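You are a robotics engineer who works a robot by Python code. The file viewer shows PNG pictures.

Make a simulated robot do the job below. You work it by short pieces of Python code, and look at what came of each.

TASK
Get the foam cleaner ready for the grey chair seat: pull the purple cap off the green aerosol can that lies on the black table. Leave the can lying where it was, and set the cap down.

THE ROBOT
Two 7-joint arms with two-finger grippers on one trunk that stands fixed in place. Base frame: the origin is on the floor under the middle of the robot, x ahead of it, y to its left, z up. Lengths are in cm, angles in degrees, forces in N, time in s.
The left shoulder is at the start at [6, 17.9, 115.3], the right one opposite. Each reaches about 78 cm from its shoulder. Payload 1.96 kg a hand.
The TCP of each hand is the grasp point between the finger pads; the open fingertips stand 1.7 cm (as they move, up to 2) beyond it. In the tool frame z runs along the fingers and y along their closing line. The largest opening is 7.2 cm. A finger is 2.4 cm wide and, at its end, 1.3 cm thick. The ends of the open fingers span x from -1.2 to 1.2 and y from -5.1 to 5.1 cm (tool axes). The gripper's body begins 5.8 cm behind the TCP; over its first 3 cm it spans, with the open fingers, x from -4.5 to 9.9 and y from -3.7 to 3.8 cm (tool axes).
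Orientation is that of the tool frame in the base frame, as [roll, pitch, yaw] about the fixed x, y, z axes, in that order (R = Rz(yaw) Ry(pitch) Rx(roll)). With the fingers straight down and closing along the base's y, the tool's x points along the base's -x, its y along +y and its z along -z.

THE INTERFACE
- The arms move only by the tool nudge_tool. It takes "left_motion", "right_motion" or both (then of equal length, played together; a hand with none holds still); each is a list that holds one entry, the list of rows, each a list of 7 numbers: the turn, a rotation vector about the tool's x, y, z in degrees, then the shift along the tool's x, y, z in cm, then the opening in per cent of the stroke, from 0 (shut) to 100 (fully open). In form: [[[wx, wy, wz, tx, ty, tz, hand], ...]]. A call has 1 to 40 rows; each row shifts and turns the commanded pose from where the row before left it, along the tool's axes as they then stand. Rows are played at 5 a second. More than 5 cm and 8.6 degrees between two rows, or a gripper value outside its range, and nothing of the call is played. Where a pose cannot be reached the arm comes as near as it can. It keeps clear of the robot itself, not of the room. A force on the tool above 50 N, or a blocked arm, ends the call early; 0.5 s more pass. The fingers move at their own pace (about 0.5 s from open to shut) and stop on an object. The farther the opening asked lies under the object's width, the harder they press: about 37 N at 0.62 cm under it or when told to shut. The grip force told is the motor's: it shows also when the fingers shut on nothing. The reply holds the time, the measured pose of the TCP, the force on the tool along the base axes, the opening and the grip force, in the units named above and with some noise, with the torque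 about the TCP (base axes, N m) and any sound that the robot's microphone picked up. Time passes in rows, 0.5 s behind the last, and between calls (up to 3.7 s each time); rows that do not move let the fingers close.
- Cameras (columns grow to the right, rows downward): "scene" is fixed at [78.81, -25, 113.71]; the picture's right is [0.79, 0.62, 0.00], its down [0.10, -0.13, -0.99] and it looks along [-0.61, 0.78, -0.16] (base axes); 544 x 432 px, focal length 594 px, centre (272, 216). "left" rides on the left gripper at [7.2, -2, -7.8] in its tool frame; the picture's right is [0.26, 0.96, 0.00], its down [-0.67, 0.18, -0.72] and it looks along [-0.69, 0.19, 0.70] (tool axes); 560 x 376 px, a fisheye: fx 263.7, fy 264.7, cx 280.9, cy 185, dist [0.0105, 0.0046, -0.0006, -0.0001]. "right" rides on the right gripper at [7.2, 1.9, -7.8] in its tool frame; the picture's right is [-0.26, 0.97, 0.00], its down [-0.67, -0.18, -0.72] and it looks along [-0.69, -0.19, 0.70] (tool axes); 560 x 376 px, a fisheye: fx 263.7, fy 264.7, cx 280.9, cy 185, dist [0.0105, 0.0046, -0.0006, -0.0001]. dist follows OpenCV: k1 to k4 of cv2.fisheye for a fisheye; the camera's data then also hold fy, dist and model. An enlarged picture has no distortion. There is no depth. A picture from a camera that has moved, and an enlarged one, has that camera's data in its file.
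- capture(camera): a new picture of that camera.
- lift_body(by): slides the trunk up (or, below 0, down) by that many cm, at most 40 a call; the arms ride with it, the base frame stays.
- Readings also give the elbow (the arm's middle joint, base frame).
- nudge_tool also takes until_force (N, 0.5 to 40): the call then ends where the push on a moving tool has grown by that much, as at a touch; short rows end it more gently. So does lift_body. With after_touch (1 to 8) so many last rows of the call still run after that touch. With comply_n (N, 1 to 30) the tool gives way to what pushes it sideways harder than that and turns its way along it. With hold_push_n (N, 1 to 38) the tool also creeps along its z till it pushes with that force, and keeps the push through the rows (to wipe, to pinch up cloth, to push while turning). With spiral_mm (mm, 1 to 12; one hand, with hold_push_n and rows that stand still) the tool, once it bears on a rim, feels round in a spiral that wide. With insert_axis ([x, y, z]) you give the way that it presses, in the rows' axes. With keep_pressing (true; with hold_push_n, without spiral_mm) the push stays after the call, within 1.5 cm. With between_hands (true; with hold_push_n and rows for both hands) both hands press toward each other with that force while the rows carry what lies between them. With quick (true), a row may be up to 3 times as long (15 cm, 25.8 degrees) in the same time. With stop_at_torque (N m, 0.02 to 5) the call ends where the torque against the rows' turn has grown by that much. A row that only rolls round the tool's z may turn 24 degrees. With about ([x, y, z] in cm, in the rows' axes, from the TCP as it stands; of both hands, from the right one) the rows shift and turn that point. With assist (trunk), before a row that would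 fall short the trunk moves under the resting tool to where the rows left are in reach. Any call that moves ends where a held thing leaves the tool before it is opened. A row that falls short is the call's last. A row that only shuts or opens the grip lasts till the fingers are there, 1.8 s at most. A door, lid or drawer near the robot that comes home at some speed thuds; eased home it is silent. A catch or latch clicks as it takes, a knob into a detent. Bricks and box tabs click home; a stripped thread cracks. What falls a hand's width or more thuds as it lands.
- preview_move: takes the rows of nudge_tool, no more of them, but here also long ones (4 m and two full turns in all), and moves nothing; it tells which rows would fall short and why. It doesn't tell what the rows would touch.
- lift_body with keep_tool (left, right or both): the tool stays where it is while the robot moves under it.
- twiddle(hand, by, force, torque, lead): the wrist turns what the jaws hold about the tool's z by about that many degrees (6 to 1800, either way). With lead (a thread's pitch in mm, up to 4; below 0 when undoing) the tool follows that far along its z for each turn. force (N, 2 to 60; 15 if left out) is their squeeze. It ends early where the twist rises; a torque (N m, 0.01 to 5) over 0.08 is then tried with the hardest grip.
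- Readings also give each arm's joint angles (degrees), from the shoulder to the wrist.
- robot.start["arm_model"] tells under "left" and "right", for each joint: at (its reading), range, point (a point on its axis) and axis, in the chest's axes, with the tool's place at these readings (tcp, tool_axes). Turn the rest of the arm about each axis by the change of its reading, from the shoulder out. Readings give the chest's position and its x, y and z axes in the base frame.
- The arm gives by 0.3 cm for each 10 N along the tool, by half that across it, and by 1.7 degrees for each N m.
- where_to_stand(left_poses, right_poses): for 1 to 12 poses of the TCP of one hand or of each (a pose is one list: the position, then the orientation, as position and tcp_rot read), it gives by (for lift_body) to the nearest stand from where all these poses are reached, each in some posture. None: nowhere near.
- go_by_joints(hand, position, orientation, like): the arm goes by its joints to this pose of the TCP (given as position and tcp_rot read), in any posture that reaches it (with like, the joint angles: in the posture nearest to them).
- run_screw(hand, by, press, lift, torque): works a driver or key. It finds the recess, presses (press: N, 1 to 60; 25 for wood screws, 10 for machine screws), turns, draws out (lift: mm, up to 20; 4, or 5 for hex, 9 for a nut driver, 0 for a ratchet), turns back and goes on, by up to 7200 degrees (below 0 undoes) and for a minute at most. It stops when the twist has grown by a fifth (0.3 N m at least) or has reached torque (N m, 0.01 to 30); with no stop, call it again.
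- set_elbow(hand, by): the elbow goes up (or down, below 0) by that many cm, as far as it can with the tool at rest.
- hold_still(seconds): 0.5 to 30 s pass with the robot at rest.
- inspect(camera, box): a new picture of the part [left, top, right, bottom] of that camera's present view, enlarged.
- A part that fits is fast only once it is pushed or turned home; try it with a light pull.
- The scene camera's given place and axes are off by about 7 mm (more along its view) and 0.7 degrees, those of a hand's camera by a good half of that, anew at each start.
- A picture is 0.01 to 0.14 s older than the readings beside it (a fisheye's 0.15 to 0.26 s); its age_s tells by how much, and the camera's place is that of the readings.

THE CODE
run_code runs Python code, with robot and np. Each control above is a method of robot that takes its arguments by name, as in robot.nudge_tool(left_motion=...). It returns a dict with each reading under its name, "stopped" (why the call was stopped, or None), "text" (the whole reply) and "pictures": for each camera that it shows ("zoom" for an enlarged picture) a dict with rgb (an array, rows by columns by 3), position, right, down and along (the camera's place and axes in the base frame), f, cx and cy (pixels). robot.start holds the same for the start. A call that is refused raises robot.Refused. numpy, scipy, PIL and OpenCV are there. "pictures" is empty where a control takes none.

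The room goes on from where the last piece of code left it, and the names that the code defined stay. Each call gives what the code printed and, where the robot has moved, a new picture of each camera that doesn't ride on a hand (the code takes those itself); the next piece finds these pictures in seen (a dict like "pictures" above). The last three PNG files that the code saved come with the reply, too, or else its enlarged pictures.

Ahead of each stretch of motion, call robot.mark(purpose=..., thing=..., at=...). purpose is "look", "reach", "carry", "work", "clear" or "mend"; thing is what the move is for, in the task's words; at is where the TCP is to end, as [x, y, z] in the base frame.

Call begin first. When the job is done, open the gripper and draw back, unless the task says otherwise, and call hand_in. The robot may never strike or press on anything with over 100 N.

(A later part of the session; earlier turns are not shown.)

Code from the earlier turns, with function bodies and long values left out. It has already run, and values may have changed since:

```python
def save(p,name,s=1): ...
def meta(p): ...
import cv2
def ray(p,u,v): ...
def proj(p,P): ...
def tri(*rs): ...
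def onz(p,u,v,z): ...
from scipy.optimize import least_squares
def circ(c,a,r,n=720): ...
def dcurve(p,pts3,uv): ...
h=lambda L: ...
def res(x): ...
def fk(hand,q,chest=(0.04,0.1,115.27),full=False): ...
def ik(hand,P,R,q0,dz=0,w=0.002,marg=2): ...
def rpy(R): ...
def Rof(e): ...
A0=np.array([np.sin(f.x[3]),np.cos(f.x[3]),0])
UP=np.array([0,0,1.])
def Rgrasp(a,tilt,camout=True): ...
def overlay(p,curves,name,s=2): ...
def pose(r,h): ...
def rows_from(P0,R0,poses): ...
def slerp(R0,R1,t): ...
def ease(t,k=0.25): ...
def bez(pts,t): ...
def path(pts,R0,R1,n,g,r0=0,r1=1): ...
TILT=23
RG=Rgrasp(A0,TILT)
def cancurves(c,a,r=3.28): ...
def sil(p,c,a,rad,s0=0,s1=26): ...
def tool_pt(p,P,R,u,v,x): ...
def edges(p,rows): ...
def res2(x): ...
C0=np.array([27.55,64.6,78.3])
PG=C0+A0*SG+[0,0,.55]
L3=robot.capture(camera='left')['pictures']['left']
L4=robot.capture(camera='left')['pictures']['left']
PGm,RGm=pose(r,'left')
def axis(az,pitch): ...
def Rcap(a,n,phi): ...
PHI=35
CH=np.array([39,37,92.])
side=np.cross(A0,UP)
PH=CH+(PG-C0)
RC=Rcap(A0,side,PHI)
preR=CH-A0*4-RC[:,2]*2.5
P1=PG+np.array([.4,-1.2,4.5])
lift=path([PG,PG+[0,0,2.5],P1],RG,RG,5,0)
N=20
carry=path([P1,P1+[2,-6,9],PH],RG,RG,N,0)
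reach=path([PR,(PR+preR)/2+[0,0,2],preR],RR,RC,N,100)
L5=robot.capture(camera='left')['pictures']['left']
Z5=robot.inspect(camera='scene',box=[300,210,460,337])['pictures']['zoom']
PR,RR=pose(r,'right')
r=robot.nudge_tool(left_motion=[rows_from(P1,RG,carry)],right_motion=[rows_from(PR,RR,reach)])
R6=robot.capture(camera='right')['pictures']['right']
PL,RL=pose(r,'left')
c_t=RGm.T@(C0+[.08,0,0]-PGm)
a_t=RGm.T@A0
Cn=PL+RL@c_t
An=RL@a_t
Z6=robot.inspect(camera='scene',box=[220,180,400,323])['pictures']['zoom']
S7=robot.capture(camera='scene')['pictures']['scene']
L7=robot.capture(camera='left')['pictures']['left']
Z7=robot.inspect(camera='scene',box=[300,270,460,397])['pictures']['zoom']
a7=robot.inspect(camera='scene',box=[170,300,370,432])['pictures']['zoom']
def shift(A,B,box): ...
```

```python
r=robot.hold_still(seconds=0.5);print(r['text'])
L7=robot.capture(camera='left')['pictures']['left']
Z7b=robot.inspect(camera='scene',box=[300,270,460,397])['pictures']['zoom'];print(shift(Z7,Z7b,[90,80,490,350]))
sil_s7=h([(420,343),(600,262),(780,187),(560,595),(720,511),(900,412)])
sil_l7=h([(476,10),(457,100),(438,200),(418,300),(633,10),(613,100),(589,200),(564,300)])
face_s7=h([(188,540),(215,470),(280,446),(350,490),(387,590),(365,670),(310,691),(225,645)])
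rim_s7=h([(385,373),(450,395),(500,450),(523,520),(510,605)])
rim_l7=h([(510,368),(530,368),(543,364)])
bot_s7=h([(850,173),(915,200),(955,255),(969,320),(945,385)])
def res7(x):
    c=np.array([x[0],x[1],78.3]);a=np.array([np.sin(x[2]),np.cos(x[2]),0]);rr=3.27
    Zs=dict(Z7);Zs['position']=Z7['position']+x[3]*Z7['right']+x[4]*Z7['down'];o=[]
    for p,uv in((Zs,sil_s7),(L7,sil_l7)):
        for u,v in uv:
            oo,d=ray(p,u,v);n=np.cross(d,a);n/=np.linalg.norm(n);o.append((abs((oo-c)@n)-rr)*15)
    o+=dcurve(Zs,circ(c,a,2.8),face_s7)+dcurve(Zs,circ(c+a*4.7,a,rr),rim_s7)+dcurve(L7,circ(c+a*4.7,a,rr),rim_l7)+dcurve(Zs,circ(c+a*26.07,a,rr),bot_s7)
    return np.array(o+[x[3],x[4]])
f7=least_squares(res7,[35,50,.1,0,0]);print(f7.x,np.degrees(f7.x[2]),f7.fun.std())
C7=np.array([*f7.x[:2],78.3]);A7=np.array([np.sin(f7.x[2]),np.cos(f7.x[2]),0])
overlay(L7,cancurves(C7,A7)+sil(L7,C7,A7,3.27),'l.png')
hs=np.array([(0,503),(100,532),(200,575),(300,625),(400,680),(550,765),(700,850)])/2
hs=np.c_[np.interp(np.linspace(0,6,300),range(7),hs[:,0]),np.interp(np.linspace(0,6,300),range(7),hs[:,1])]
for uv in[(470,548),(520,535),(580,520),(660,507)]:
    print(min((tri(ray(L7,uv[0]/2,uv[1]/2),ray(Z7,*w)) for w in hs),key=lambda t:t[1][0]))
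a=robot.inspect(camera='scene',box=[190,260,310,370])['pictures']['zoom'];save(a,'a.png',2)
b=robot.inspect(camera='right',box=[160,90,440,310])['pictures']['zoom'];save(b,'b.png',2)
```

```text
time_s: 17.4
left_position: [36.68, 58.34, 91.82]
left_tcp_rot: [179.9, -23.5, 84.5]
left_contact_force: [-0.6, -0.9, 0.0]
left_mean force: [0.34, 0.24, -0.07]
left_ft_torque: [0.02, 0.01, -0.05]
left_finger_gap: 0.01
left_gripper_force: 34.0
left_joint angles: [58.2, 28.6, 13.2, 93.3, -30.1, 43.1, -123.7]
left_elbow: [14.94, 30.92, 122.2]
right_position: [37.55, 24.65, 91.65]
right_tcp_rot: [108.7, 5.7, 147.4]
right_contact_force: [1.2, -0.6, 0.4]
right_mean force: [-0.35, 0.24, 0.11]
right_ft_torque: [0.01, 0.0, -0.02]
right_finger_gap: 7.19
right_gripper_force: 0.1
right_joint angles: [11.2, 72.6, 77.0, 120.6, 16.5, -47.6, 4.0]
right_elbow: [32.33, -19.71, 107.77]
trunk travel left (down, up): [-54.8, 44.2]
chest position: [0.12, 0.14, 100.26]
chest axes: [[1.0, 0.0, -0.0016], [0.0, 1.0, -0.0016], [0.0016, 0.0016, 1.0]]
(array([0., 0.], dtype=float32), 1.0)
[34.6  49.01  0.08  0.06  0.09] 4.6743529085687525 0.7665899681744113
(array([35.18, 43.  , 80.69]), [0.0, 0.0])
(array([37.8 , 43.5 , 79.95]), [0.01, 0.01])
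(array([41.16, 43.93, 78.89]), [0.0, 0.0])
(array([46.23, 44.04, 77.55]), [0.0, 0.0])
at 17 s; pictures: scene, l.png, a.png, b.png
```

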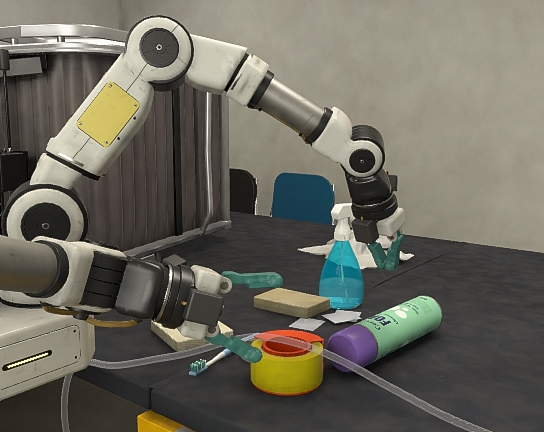

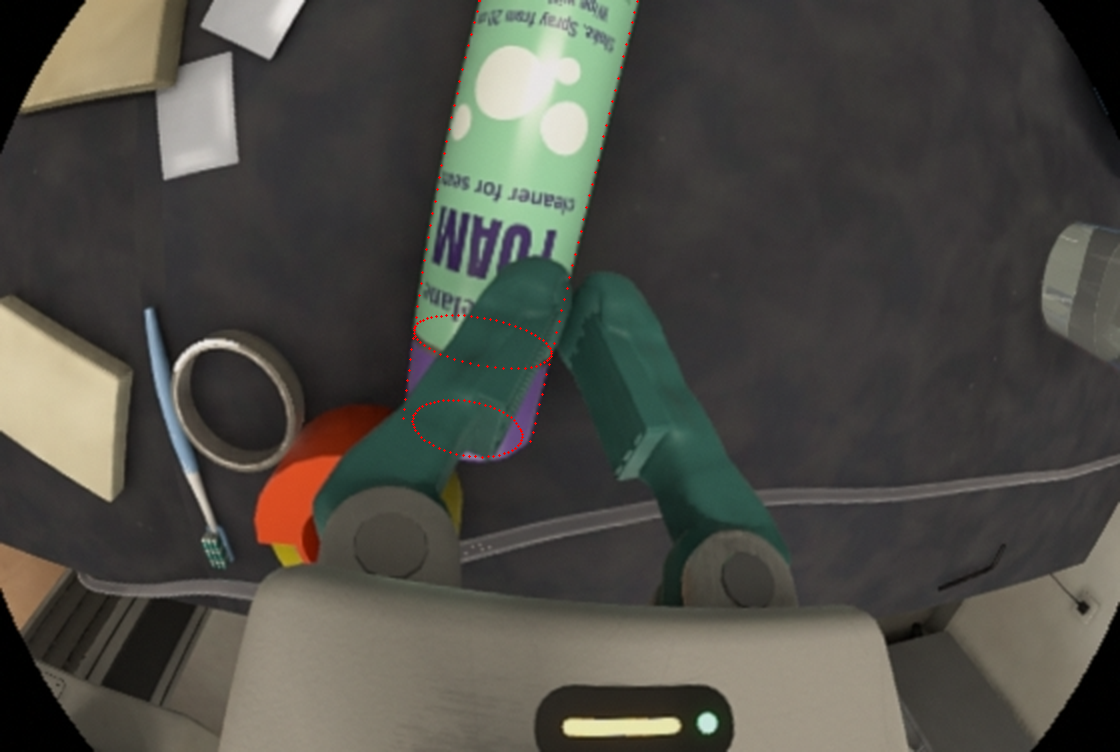

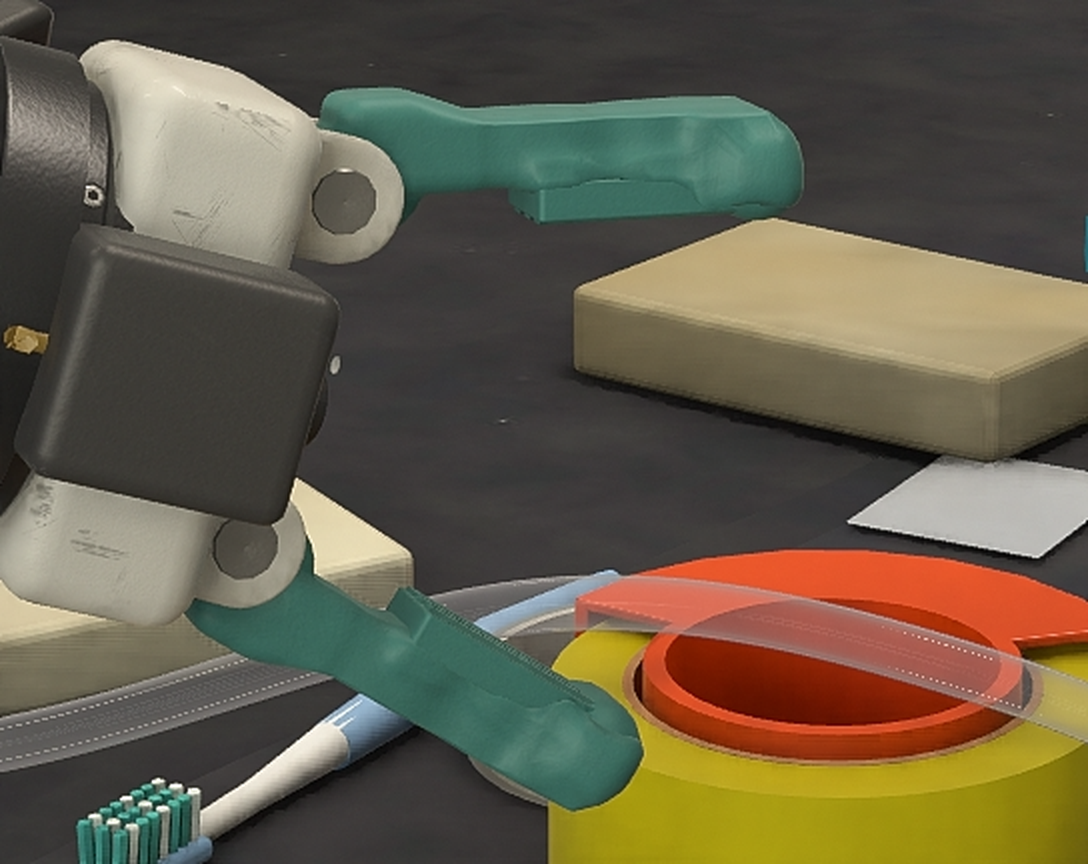

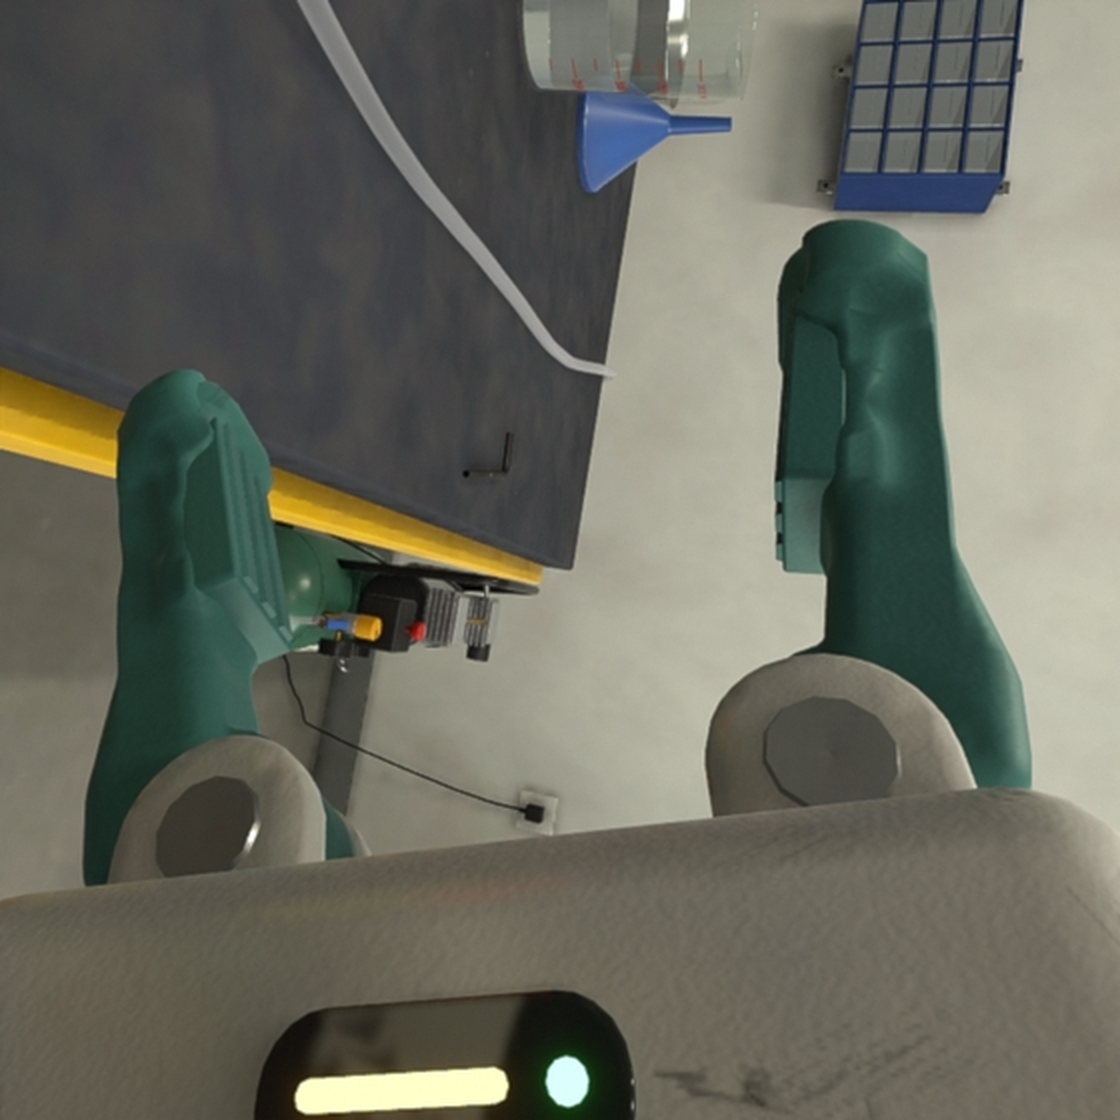

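```python
PL,RL=pose(r,'left')
SG=13.9;RG2=Rgrasp(A7,TILT);PG2=C7+A7*SG+[0.03,0,.55]
PBACK=C0+A0*SG+[0,0,.55]
ps=path([PL,PG2-RG2[:,2]*8,PG2],PL is None or RL,RG2,13,100,r1=.6)
print(robot.preview_move(left_motion=[rows_from(PL,RL,ps+path([PG2,PBACK],RG2,RG,8,100))])['text'])
robot.mark(purpose='mend',thing='green aerosol can',at=[float(v) for v in PG2])
r=robot.nudge_tool(left_motion=[rows_from(PL,RL,ps)],until_force=6);print(PG2,r['stopped'],r['text'])
L8=robot.capture(camera='left')['pictures']['left'];overlay(L8,sil(L8,C7,A7,3.28),'l.png')
Z8=robot.inspect(camera='scene',box=[300,270,460,397])['pictures']['zoom'];save(Z8,'z.png',2)
```

```text
every row is in reach
[35.76 62.87 78.85] None time_s: 23.6
left_position: [35.81, 62.68, 78.95]
left_tcp_rot: [-180.0, -23.2, 85.1]
left_contact_force: [2.2, -1.3, 2.6]
left_ft_torque: [-0.04, -0.08, -0.03]
left_finger_gap: 7.22
left_gripper_force: 0.0
left_joint angles: [57.3, 48.6, 6.9, 86.0, -35.8, 30.2, -119.5]
left_elbow: [18.72, 36.54, 115.61]
right_position: [37.56, 24.64, 91.64]
right_tcp_rot: [108.7, 5.7, 147.4]
right_contact_force: [0.5, -0.1, 1.4]
right_ft_torque: [0.01, 0.01, -0.02]
right_finger_gap: 7.19
right_gripper_force: 0.0
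right_joint angles: [11.1, 72.6, 77.0, 120.6, 16.5, -47.6, 4.0]
right_elbow: [32.33, -19.71, 107.77]
left joints allow a turn about the tool's z of: [70.0, -350.0]
trunk travel left (down, up): [-54.8, 44.2]
chest position: [0.14, 0.13, 100.27]
chest axes: [[1.0, -0.0002, -0.0018], [0.0002, 1.0, -0.0015], [0.0018, 0.0015, 1.0]]
at 24 s; pictures: scene, l.png, z.png
```

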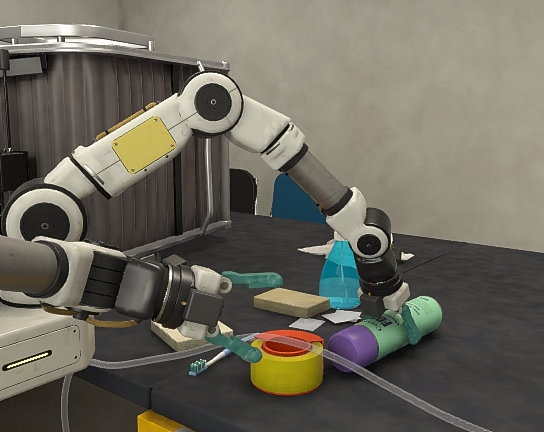

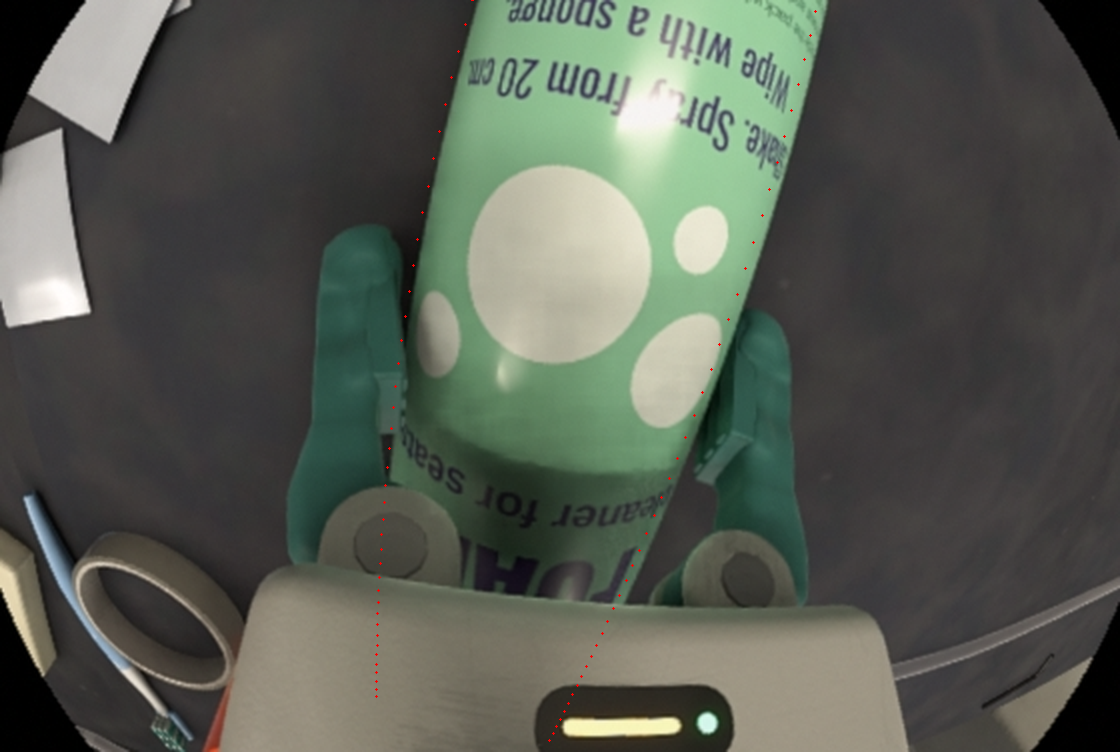

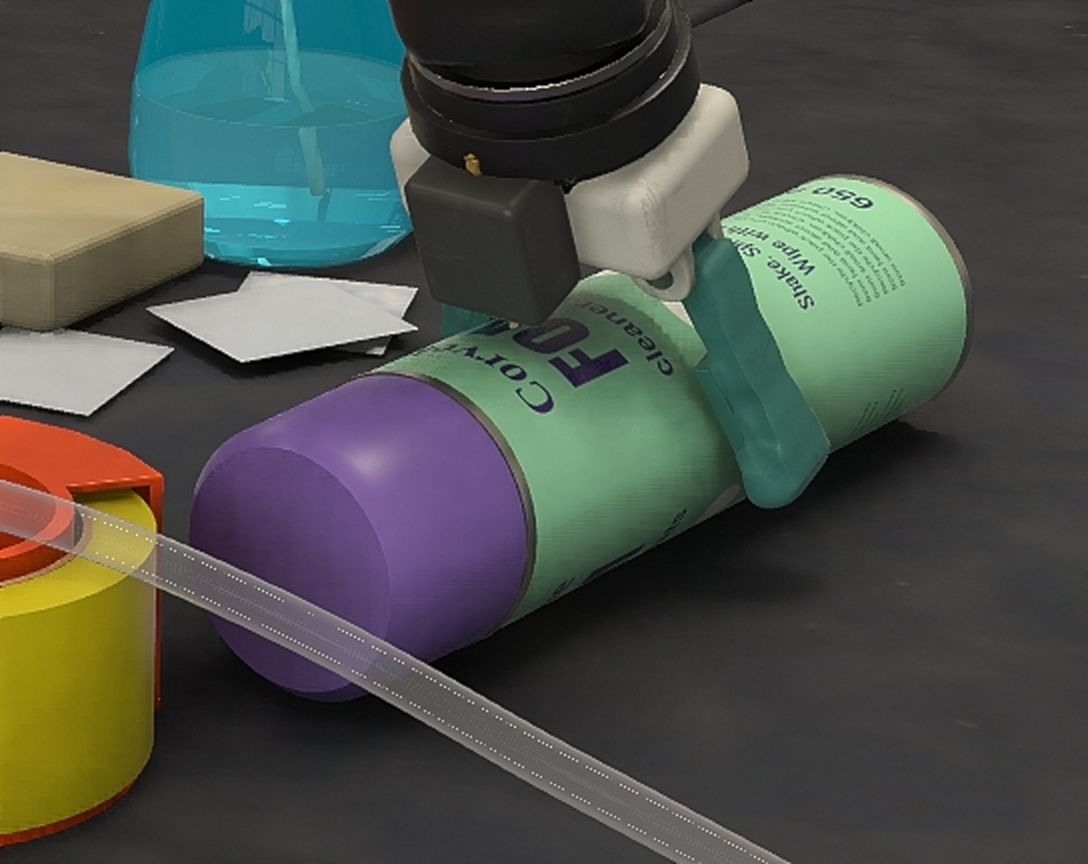

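```python
r=robot.nudge_tool(left_motion=[[[0,0,0,0,0,0,0]]]);print(r['left_finger_gap'],r['left_gripper_force'],r['left_contact_force'])
PGm,RGm=pose(r,'left');print(PGm,r['left_tcp_rot'])
L9=robot.capture(camera='left')['pictures']['left']
CH=np.array([37.5,46,91.]);PH=CH+(PG2-C7)
P1=PG2+[.1,-.1,2]
robot.mark(purpose='carry',thing='green aerosol can',at=[float(v) for v in PH])
r=robot.nudge_tool(left_motion=[rows_from(PG2,RG2,path([PG2,P1],RG2,RG2,4,0))]);print(r['stopped'],r['left_finger_gap'],r['left_gripper_force'])
L10=robot.capture(camera='left')['pictures']['left']
r=robot.hold_still(seconds=3);print(r['stopped'],r['text'])
L11=robot.capture(camera='left')['pictures']['left'];save(L11,'l.png',2)
for box in([240,10,380,60],[215,100,300,175],[220,235,320,295]): print(shift(L9,L10,box),shift(L10,L11,box))
```

```text
7.15 36.9 [0.4, -0.4, 1.0]
[35.75 62.82 78.65] [-180.0, -23.1, 85.4]
None 7.15 36.9
None time_s: 28.5
left_position: [35.89, 62.9, 80.81]
left_tcp_rot: [-179.9, -22.9, 85.2]
left_contact_force: [0.1, -0.4, -5.3]
left_mean force: [-0.08, -0.01, -5.67]
left_ft_torque: [-0.07, 0.01, 0.0]
left_finger_gap: 7.15
left_gripper_force: 36.9
left_joint angles: [58.1, 46.1, 8.3, 86.1, -34.6, 32.7, -121.2]
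left_elbow: [17.96, 36.05, 116.77]
right_position: [37.56, 24.68, 91.64]
right_tcp_rot: [108.7, 5.7, 147.4]
right_contact_force: [0.1, -0.2, 0.7]
right_mean force: [0.04, 0.08, -0.12]
right_ft_torque: [-0.05, -0.03, 0.0]
right_finger_gap: 7.19
right_gripper_force: 0.1
right_joint angles: [11.3, 72.6, 77.1, 120.8, 16.5, -47.6, 4.0]
right_elbow: [32.2, -19.85, 107.64]
trunk travel left (down, up): [-54.8, 44.2]
chest position: [0.18, 0.3, 100.38]
chest axes: [[1.0, 0.0, -0.002], [0.0, 1.0, -0.0025], [0.002, 0.0025, 1.0]]
(array([ 0.02, -0.02], dtype=float32), 0.999) (array([-0.08, -0.05], dtype=float32), 0.998)
(array([0.01, 0.02], dtype=float32), 0.998) (array([ 0.05, -0.06], dtype=float32), 0.996)
(array([0.24, 0.01], dtype=float32), 0.992) (array([ 0.09, -0.05], dtype=float32), 0.997)
at 29 s; pictures: scene, l.png
```

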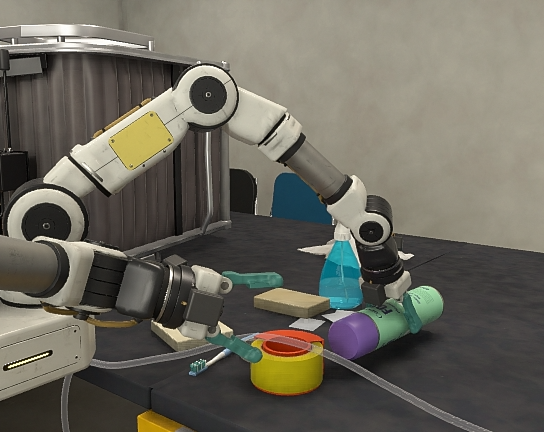

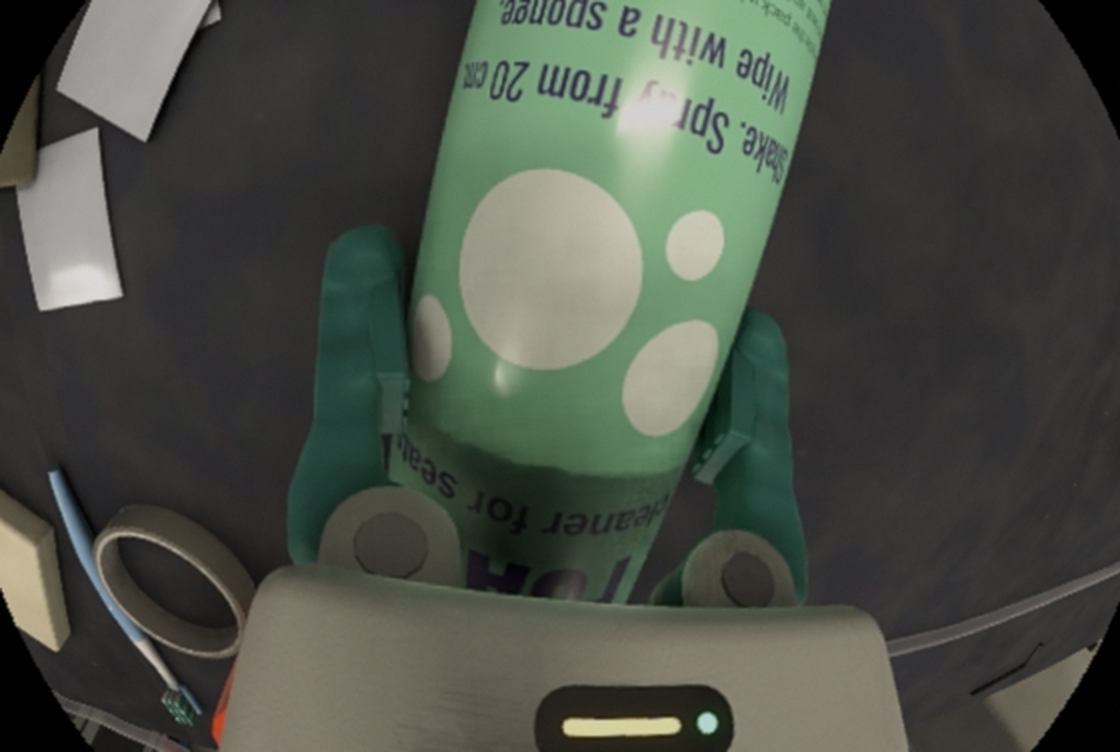

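```python
PR,RR=pose(r,'right')
side=np.cross(A7,UP);RC=Rcap(A7,side,PHI)
preR=CH-A7*3-RC[:,2]*2
N=16
carry=path([P1,P1+[.5,0,9],PH],RG2,RG2,N,0)
reach=path([PR,preR],RR,RC,N,100,r1=.7)
lm=rows_from(P1,RG2,carry);rm=rows_from(PR,RR,reach)
PC=CH+A7*1.0
pv=robot.preview_move(left_motion=[lm+[[0]*7]*3],right_motion=[rows_from(PR,RR,reach+path([preR,PC],RC,RC,3,100))])['text'];print(pv)
if pv.startswith('every'):
    r=robot.nudge_tool(left_motion=[lm],right_motion=[rm]);print(r['stopped'],r['text']);print(PH,preR,rpy(RC))
    R6=robot.capture(camera='right')['pictures']['right']
    PL,RL=pose(r,'left')
    c_t=RG2.T@(C7-PG2+[0.03,0,.1]);a_t=RG2.T@A7
    Cn=PL+RL@c_t;An=RL@a_t;print(Cn,An)
    overlay(R6,cancurves(Cn,An)+sil(R6,Cn,An,3.28),'r.png')
    Z6=robot.inspect(camera='scene',box=[270,195,430,322])['pictures']['zoom'];overlay(Z6,cancurves(Cn,An),'z.png')
    L12=robot.capture(camera='left')['pictures']['left'];print(shift(L11,L12,[240,10,380,60]))
```

```text
every row is in reach
None time_s: 32.8
left_position: [38.61, 59.85, 91.51]
left_tcp_rot: [-179.9, -22.9, 85.2]
left_contact_force: [0.4, 0.1, -5.4]
left_ft_torque: [-0.07, 0.01, -0.01]
left_finger_gap: 7.15
left_gripper_force: 37.6
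left_joint angles: [56.6, 34.0, 12.9, 85.7, -30.1, 46.1, -123.4]
left_elbow: [16.64, 32.52, 121.25]
right_position: [36.0, 41.42, 91.04]
right_tcp_rot: [90.2, 0.1, 140.4]
right_contact_force: [0.2, 0.1, -0.7]
right_ft_torque: [0.03, 0.02, 0.0]
right_finger_gap: 7.19
right_gripper_force: 0.1
right_joint angles: [-24.8, 92.3, 76.3, 81.2, -9.5, -57.1, 16.6]
right_elbow: [29.17, -3.34, 98.86]
left joints allow a turn about the tool's z of: [60.0, -340.0]
right joints allow a turn about the tool's z of: [80.0, -250.0]
trunk travel left (down, up): [-54.8, 44.2]
chest position: [0.21, 0.38, 100.57]
chest axes: [[1.0, 0.0, -0.0019], [0.0, 1.0, -0.0029], [0.0019, 0.0029, 1.0]]
[38.66 59.85 91.55] [35.98 41.47 91.  ] [ 90.     0.   140.33]
[37.46 46.   91.08] [ 0.08  1.   -0.  ]
(array([-0.14, -0.16], dtype=float32), 0.99)
at 33 s; pictures: scene, r.png, z.png
```

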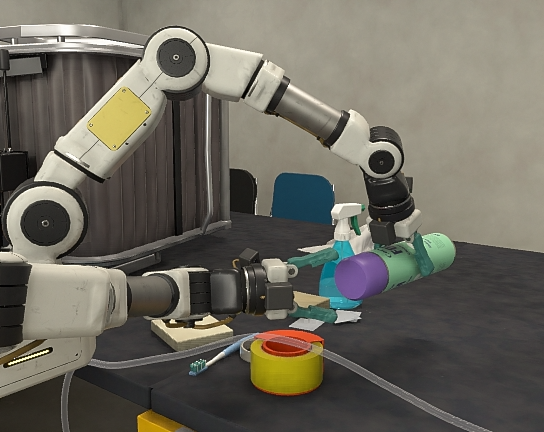

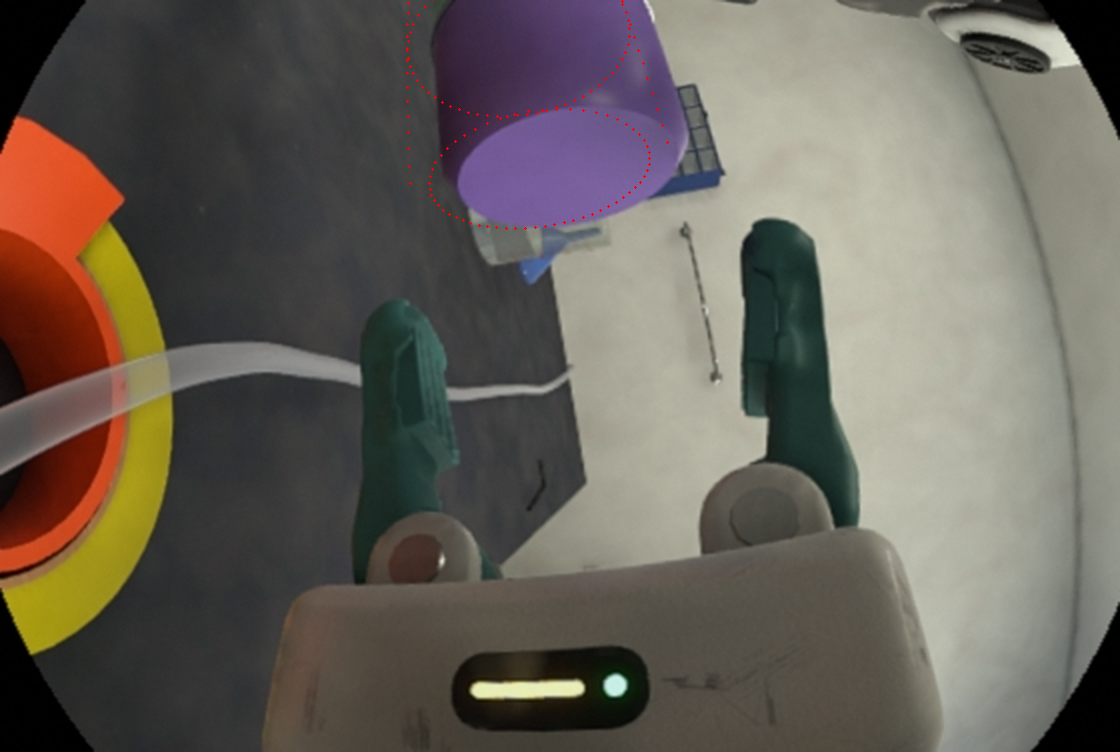

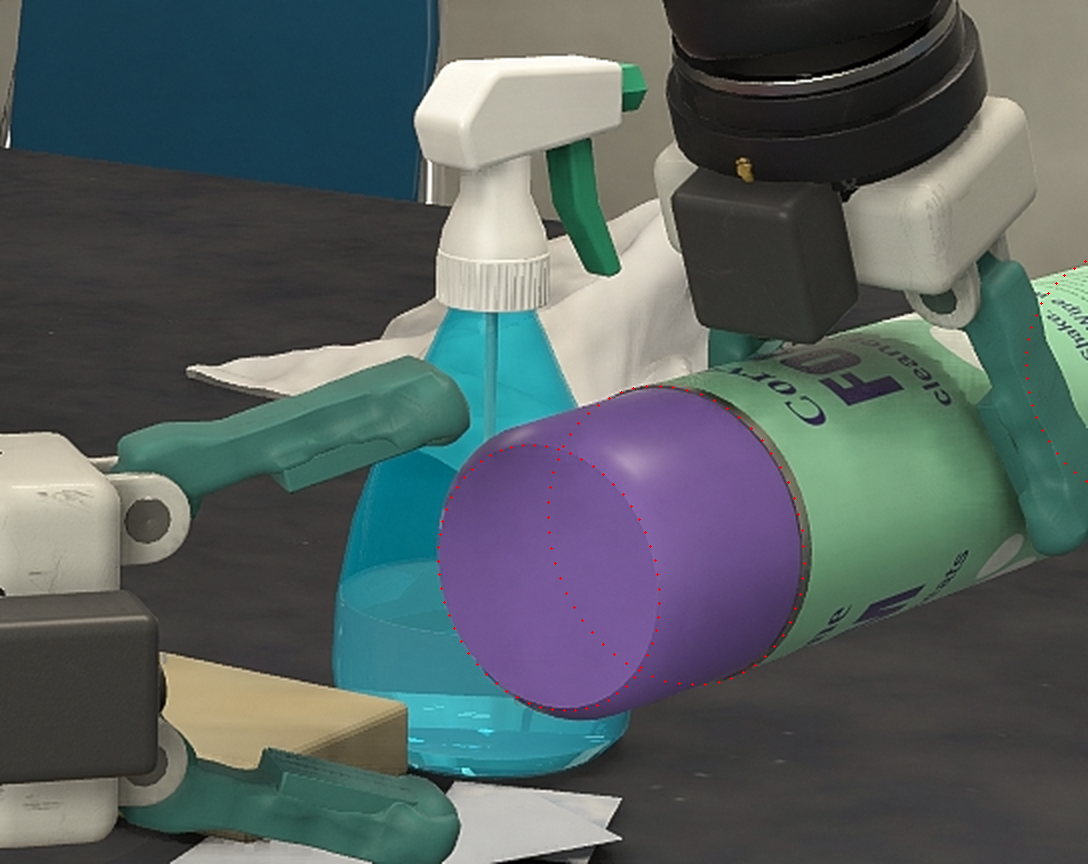

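```python
PR,RR=pose(r,'right')
for (u,v) in[(417,558),(765,516)]: print(tool_pt(R6,PR,RR,u/2-.25,v/2-.25,1.4))
for (u,v) in[(396,299),(773,219)]: print(tool_pt(R6,PR,RR,u/2-.25,v/2-.25,.5))
face_r=h([(458,182),(475,145),(520,117),(590,107),(650,122),(676,155),(655,191),(600,219),(530,228),(480,214)])
def res8(x): return np.array(dcurve(R6,circ(x[:3],An,2.8),face_r))
f8=least_squares(res8,Cn+[0,0,.7]);print(f8.x,f8.fun)
Cr=f8.x
prof=[(0,2.8),(.3,2.97),(.7,3.08),(1.5,3.15),(3,3.2),(4.6,3.22)]
ZR=robot.inspect(camera='right',box=[190,0,370,130])['pictures']['zoom']
overlay(ZR,[(circ(Cr+An*s,An,rr,60),'red') for s,rr in prof],'r.png')
```

```text
[ 1.4  -1.55 -5.05]
[ 1.4   3.   -5.09]
[ 0.5  -4.21  2.61]
[0.5  5.33 2.46]
[37.58 45.94 91.74] [0.99 0.63 1.3  0.13 1.02 0.06 0.23 0.72 0.84 0.5 ]
at 33 s; pictures: r.png
```

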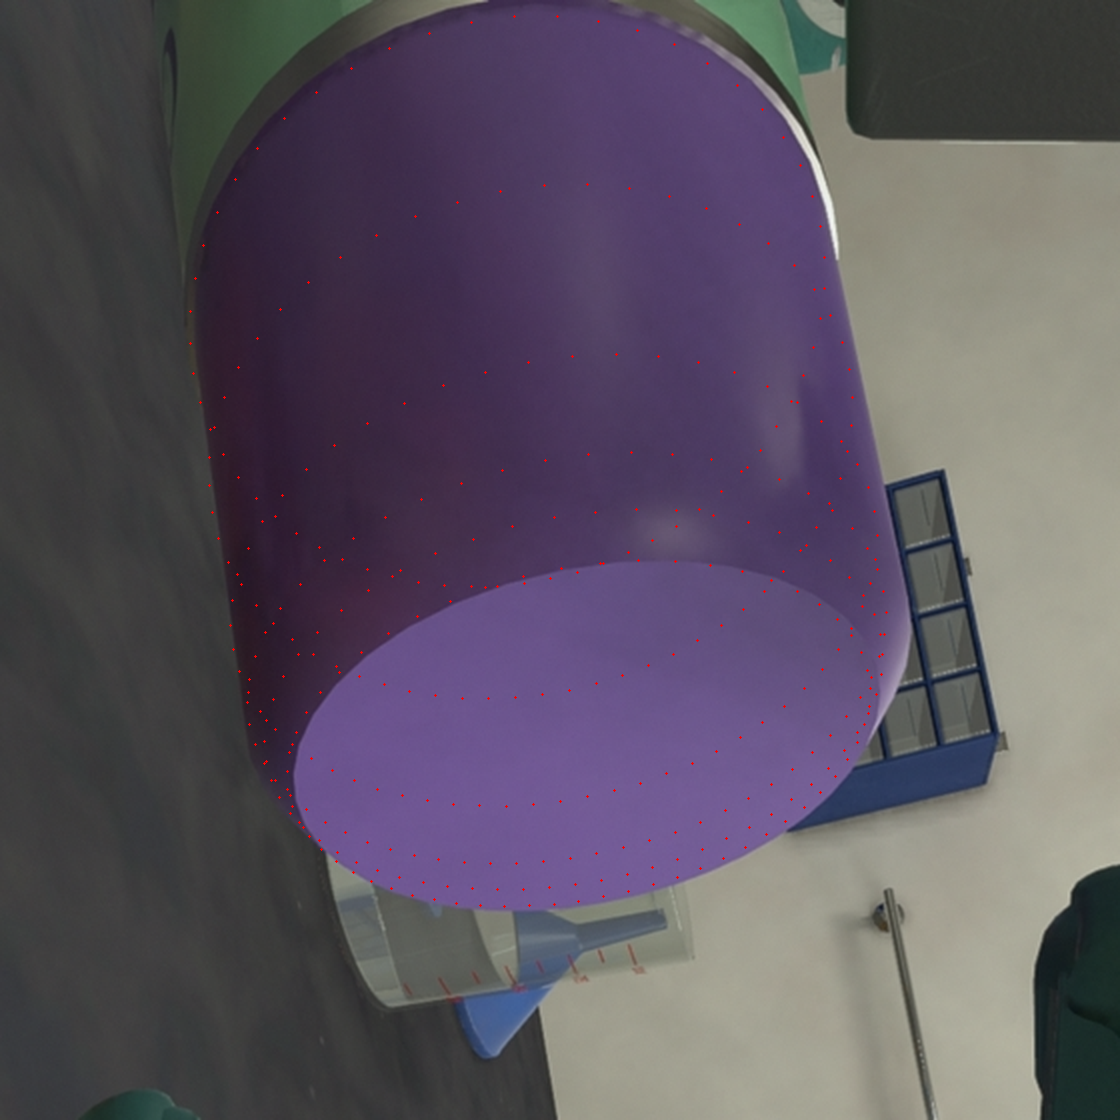

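```python
print((proj(Z6,[PR+RR@[0,3.8,1.3],PR+RR@[0,-3.8,1.3],PR+RR@[-1.4,2.3,-5.2],PR+RR@[-1.4,-2.3,-5.2]])+.5)*2)
Cc=np.array([37.52,45.97,91.2]);PC=Cc+A7*1.15-side*0.15
robot.mark(purpose='reach',thing='purple cap',at=[float(v) for v in PC])
r=robot.nudge_tool(right_motion=[rows_from(preR,RC,path([preR,PC-A7*2.5-side*.6,PC],RC,RC,7,100))],until_force=4);print(PC,r['stopped'],r['text'])
R7=robot.capture(camera='right')['pictures']['right'];save(R7,'r.png',2)
Z9=robot.inspect(camera='scene',box=[290,220,420,323])['pictures']['zoom'];save(Z9,'z.png',2)
```

```text
[[433.16 430.23]
 [425.82 794.11]
 [135.44 537.3 ]
 [133.61 764.81]]
[37.46 47.13 91.2 ] stopped in row 7 (right hand): the force on the tool changed by as much as was asked; the commanded pose now lies on the row's line, as far along as the tool got time_s: 36.1
left_position: [38.61, 59.85, 91.51]
left_tcp_rot: [-179.9, -22.8, 85.3]
left_contact_force: [0.6, 0.1, -5.5]
left_ft_torque: [-0.08, 0.01, 0.0]
left_finger_gap: 7.15
left_gripper_force: 36.7
left_joint angles: [56.6, 34.0, 13.0, 85.6, -30.1, 46.2, -123.4]
left_elbow: [16.64, 32.52, 121.25]
right_position: [37.54, 46.74, 91.31]
right_tcp_rot: [90.1, 0.2, 140.4]
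right_contact_force: [0.4, -0.3, -0.3]
right_ft_torque: [0.01, 0.01, 0.01]
right_finger_gap: 7.19
right_gripper_force: 0.0
right_joint angles: [-37.8, 93.4, 76.9, 58.3, -8.4, -47.0, 17.8]
right_elbow: [24.99, 1.4, 98.27]
right joints allow a turn about the tool's z of: [100.0, -240.0]
trunk travel left (down, up): [-55.2, 43.8]
chest position: [0.21, 0.41, 100.57]
chest axes: [[1.0, 0.0, -0.0019], [0.0, 1.0, -0.0032], [0.0019, 0.0032, 1.0]]
stopped in row 7 (right hand): the force on the tool changed by as much as was asked; the commanded pose now lies on the row's line, as far along as the tool got
at 36 s; pictures: scene, r.png, z.png
```

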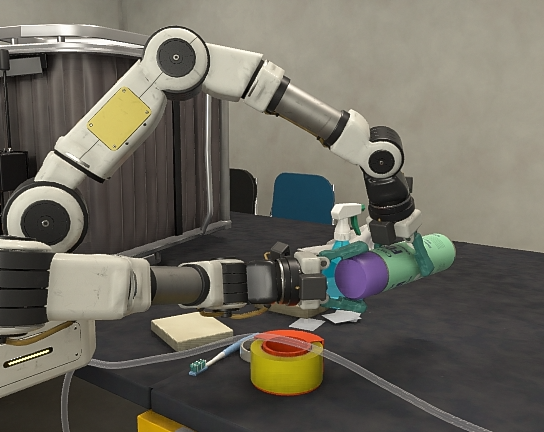

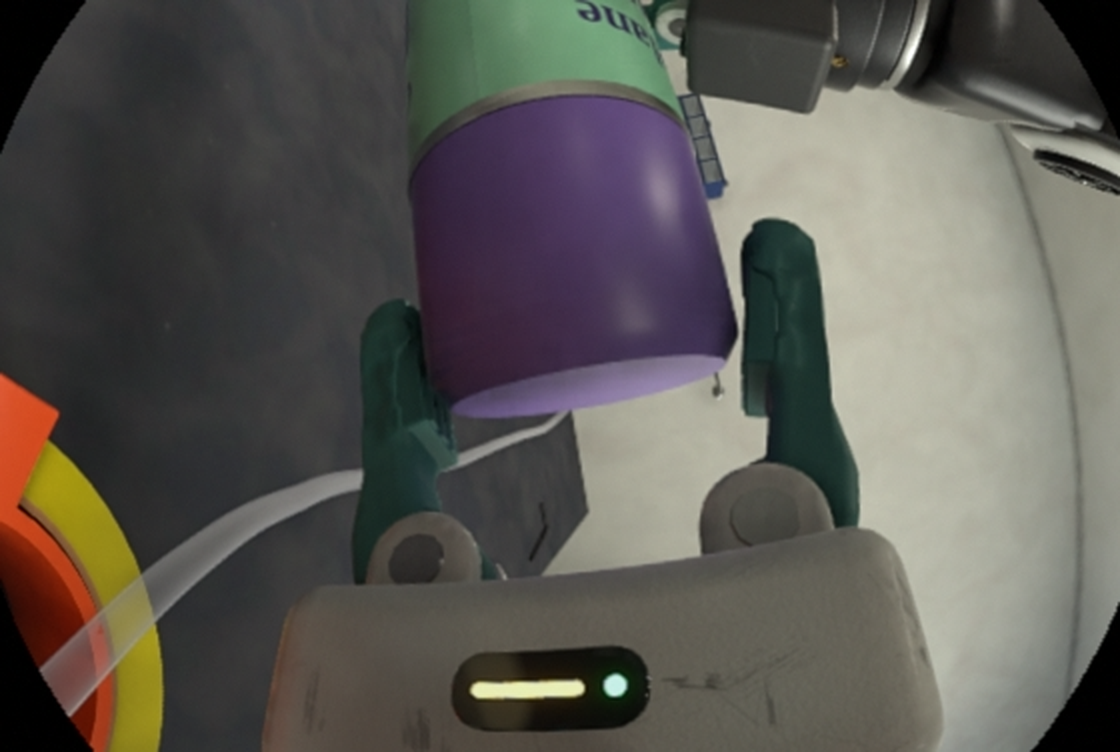

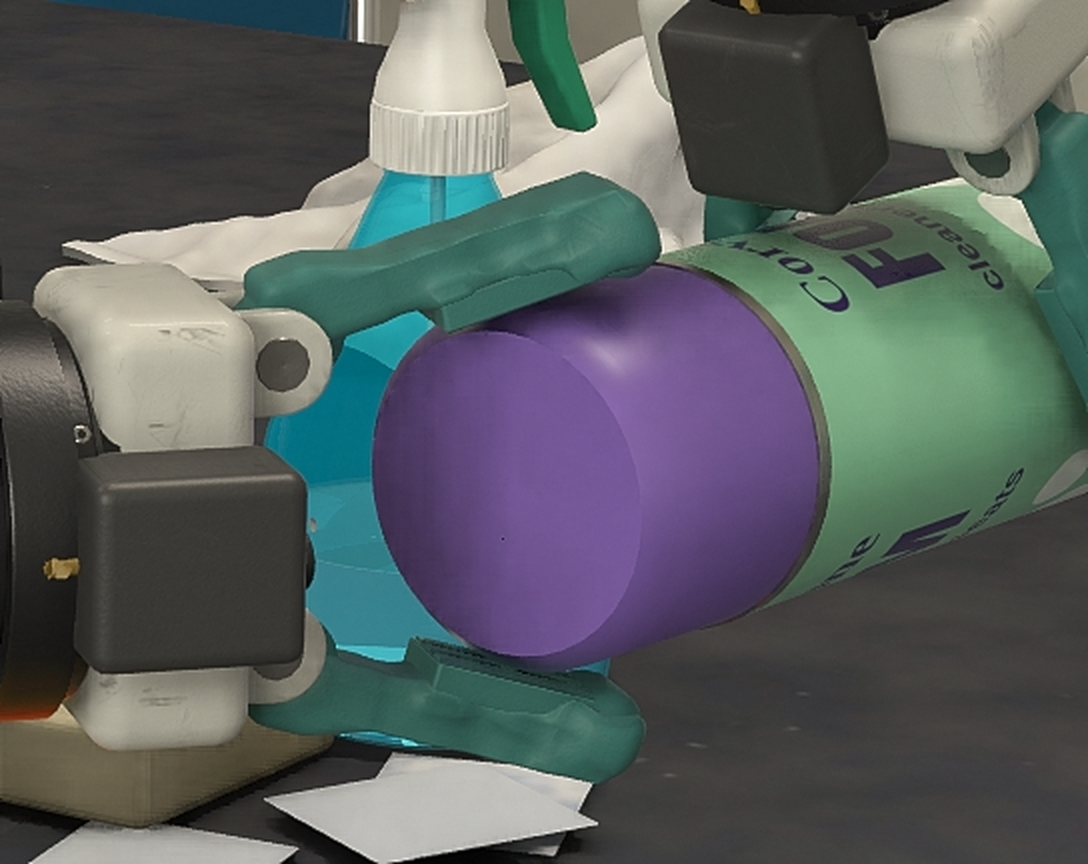

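```python
r=robot.nudge_tool(right_motion=[[[0,0,0,0,0,0,0]]])
def brief(r): print(r['stopped'],*[f"\n {h}: {r[h+'_position']} {r[h+'_tcp_rot']} F{r[h+'_contact_force']} T{r[h+'_ft_torque']} gap {r[h+'_finger_gap']} grip {r[h+'_gripper_force']}" for h in('left','right')],[l for l in r['text'].split('\n') if 'heard' in l])
brief(r)
R8=robot.capture(camera='right')['pictures']['right']
PR,RR=pose(r,'right')
if r['right_finger_gap']>6.3:
    robot.mark(purpose='work',thing='purple cap',at=[float(v) for v in PR-A7*6.5])
    d=RC.T@(-A7)
    r=robot.nudge_tool(right_motion=[[[0,0,0,*map(float,d*0.22),0]]*10],until_force=36);brief(r)
R9=robot.capture(camera='right')['pictures']['right'];save(R9,'r.png',2)
Z10=robot.inspect(camera='scene',box=[290,220,420,323])['pictures']['zoom'];save(Z10,'z.png',2)
L13=robot.capture(camera='left')['pictures']['left'];save(L13,'l.png',2)
```

```text
None 
 left: [38.59, 59.89, 91.47] [-179.9, -23.0, 85.2] F[0.2, 0.5, -5.6] T[0.02, 0.04, -0.09] gap 7.15 grip 36.8 
 right: [37.49, 46.78, 91.32] [90.0, 0.0, 140.3] F[0.0, -0.5, 0.7] T[0.01, 0.0, -0.04] gap 6.97 grip 35.9 []
None 
 left: [38.61, 59.86, 91.51] [-179.9, -22.9, 85.2] F[1.1, -0.4, -5.9] T[-0.05, 0.04, -0.01] gap 7.15 grip 37.0 
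 right: [37.35, 44.54, 91.24] [90.0, 0.0, 140.3] F[0.5, 1.1, 0.0] T[0.0, -0.02, 0.01] gap 6.97 grip 36.6 ['heard: pop']
at 40 s; pictures: scene, r.png, z.png, l.png
```

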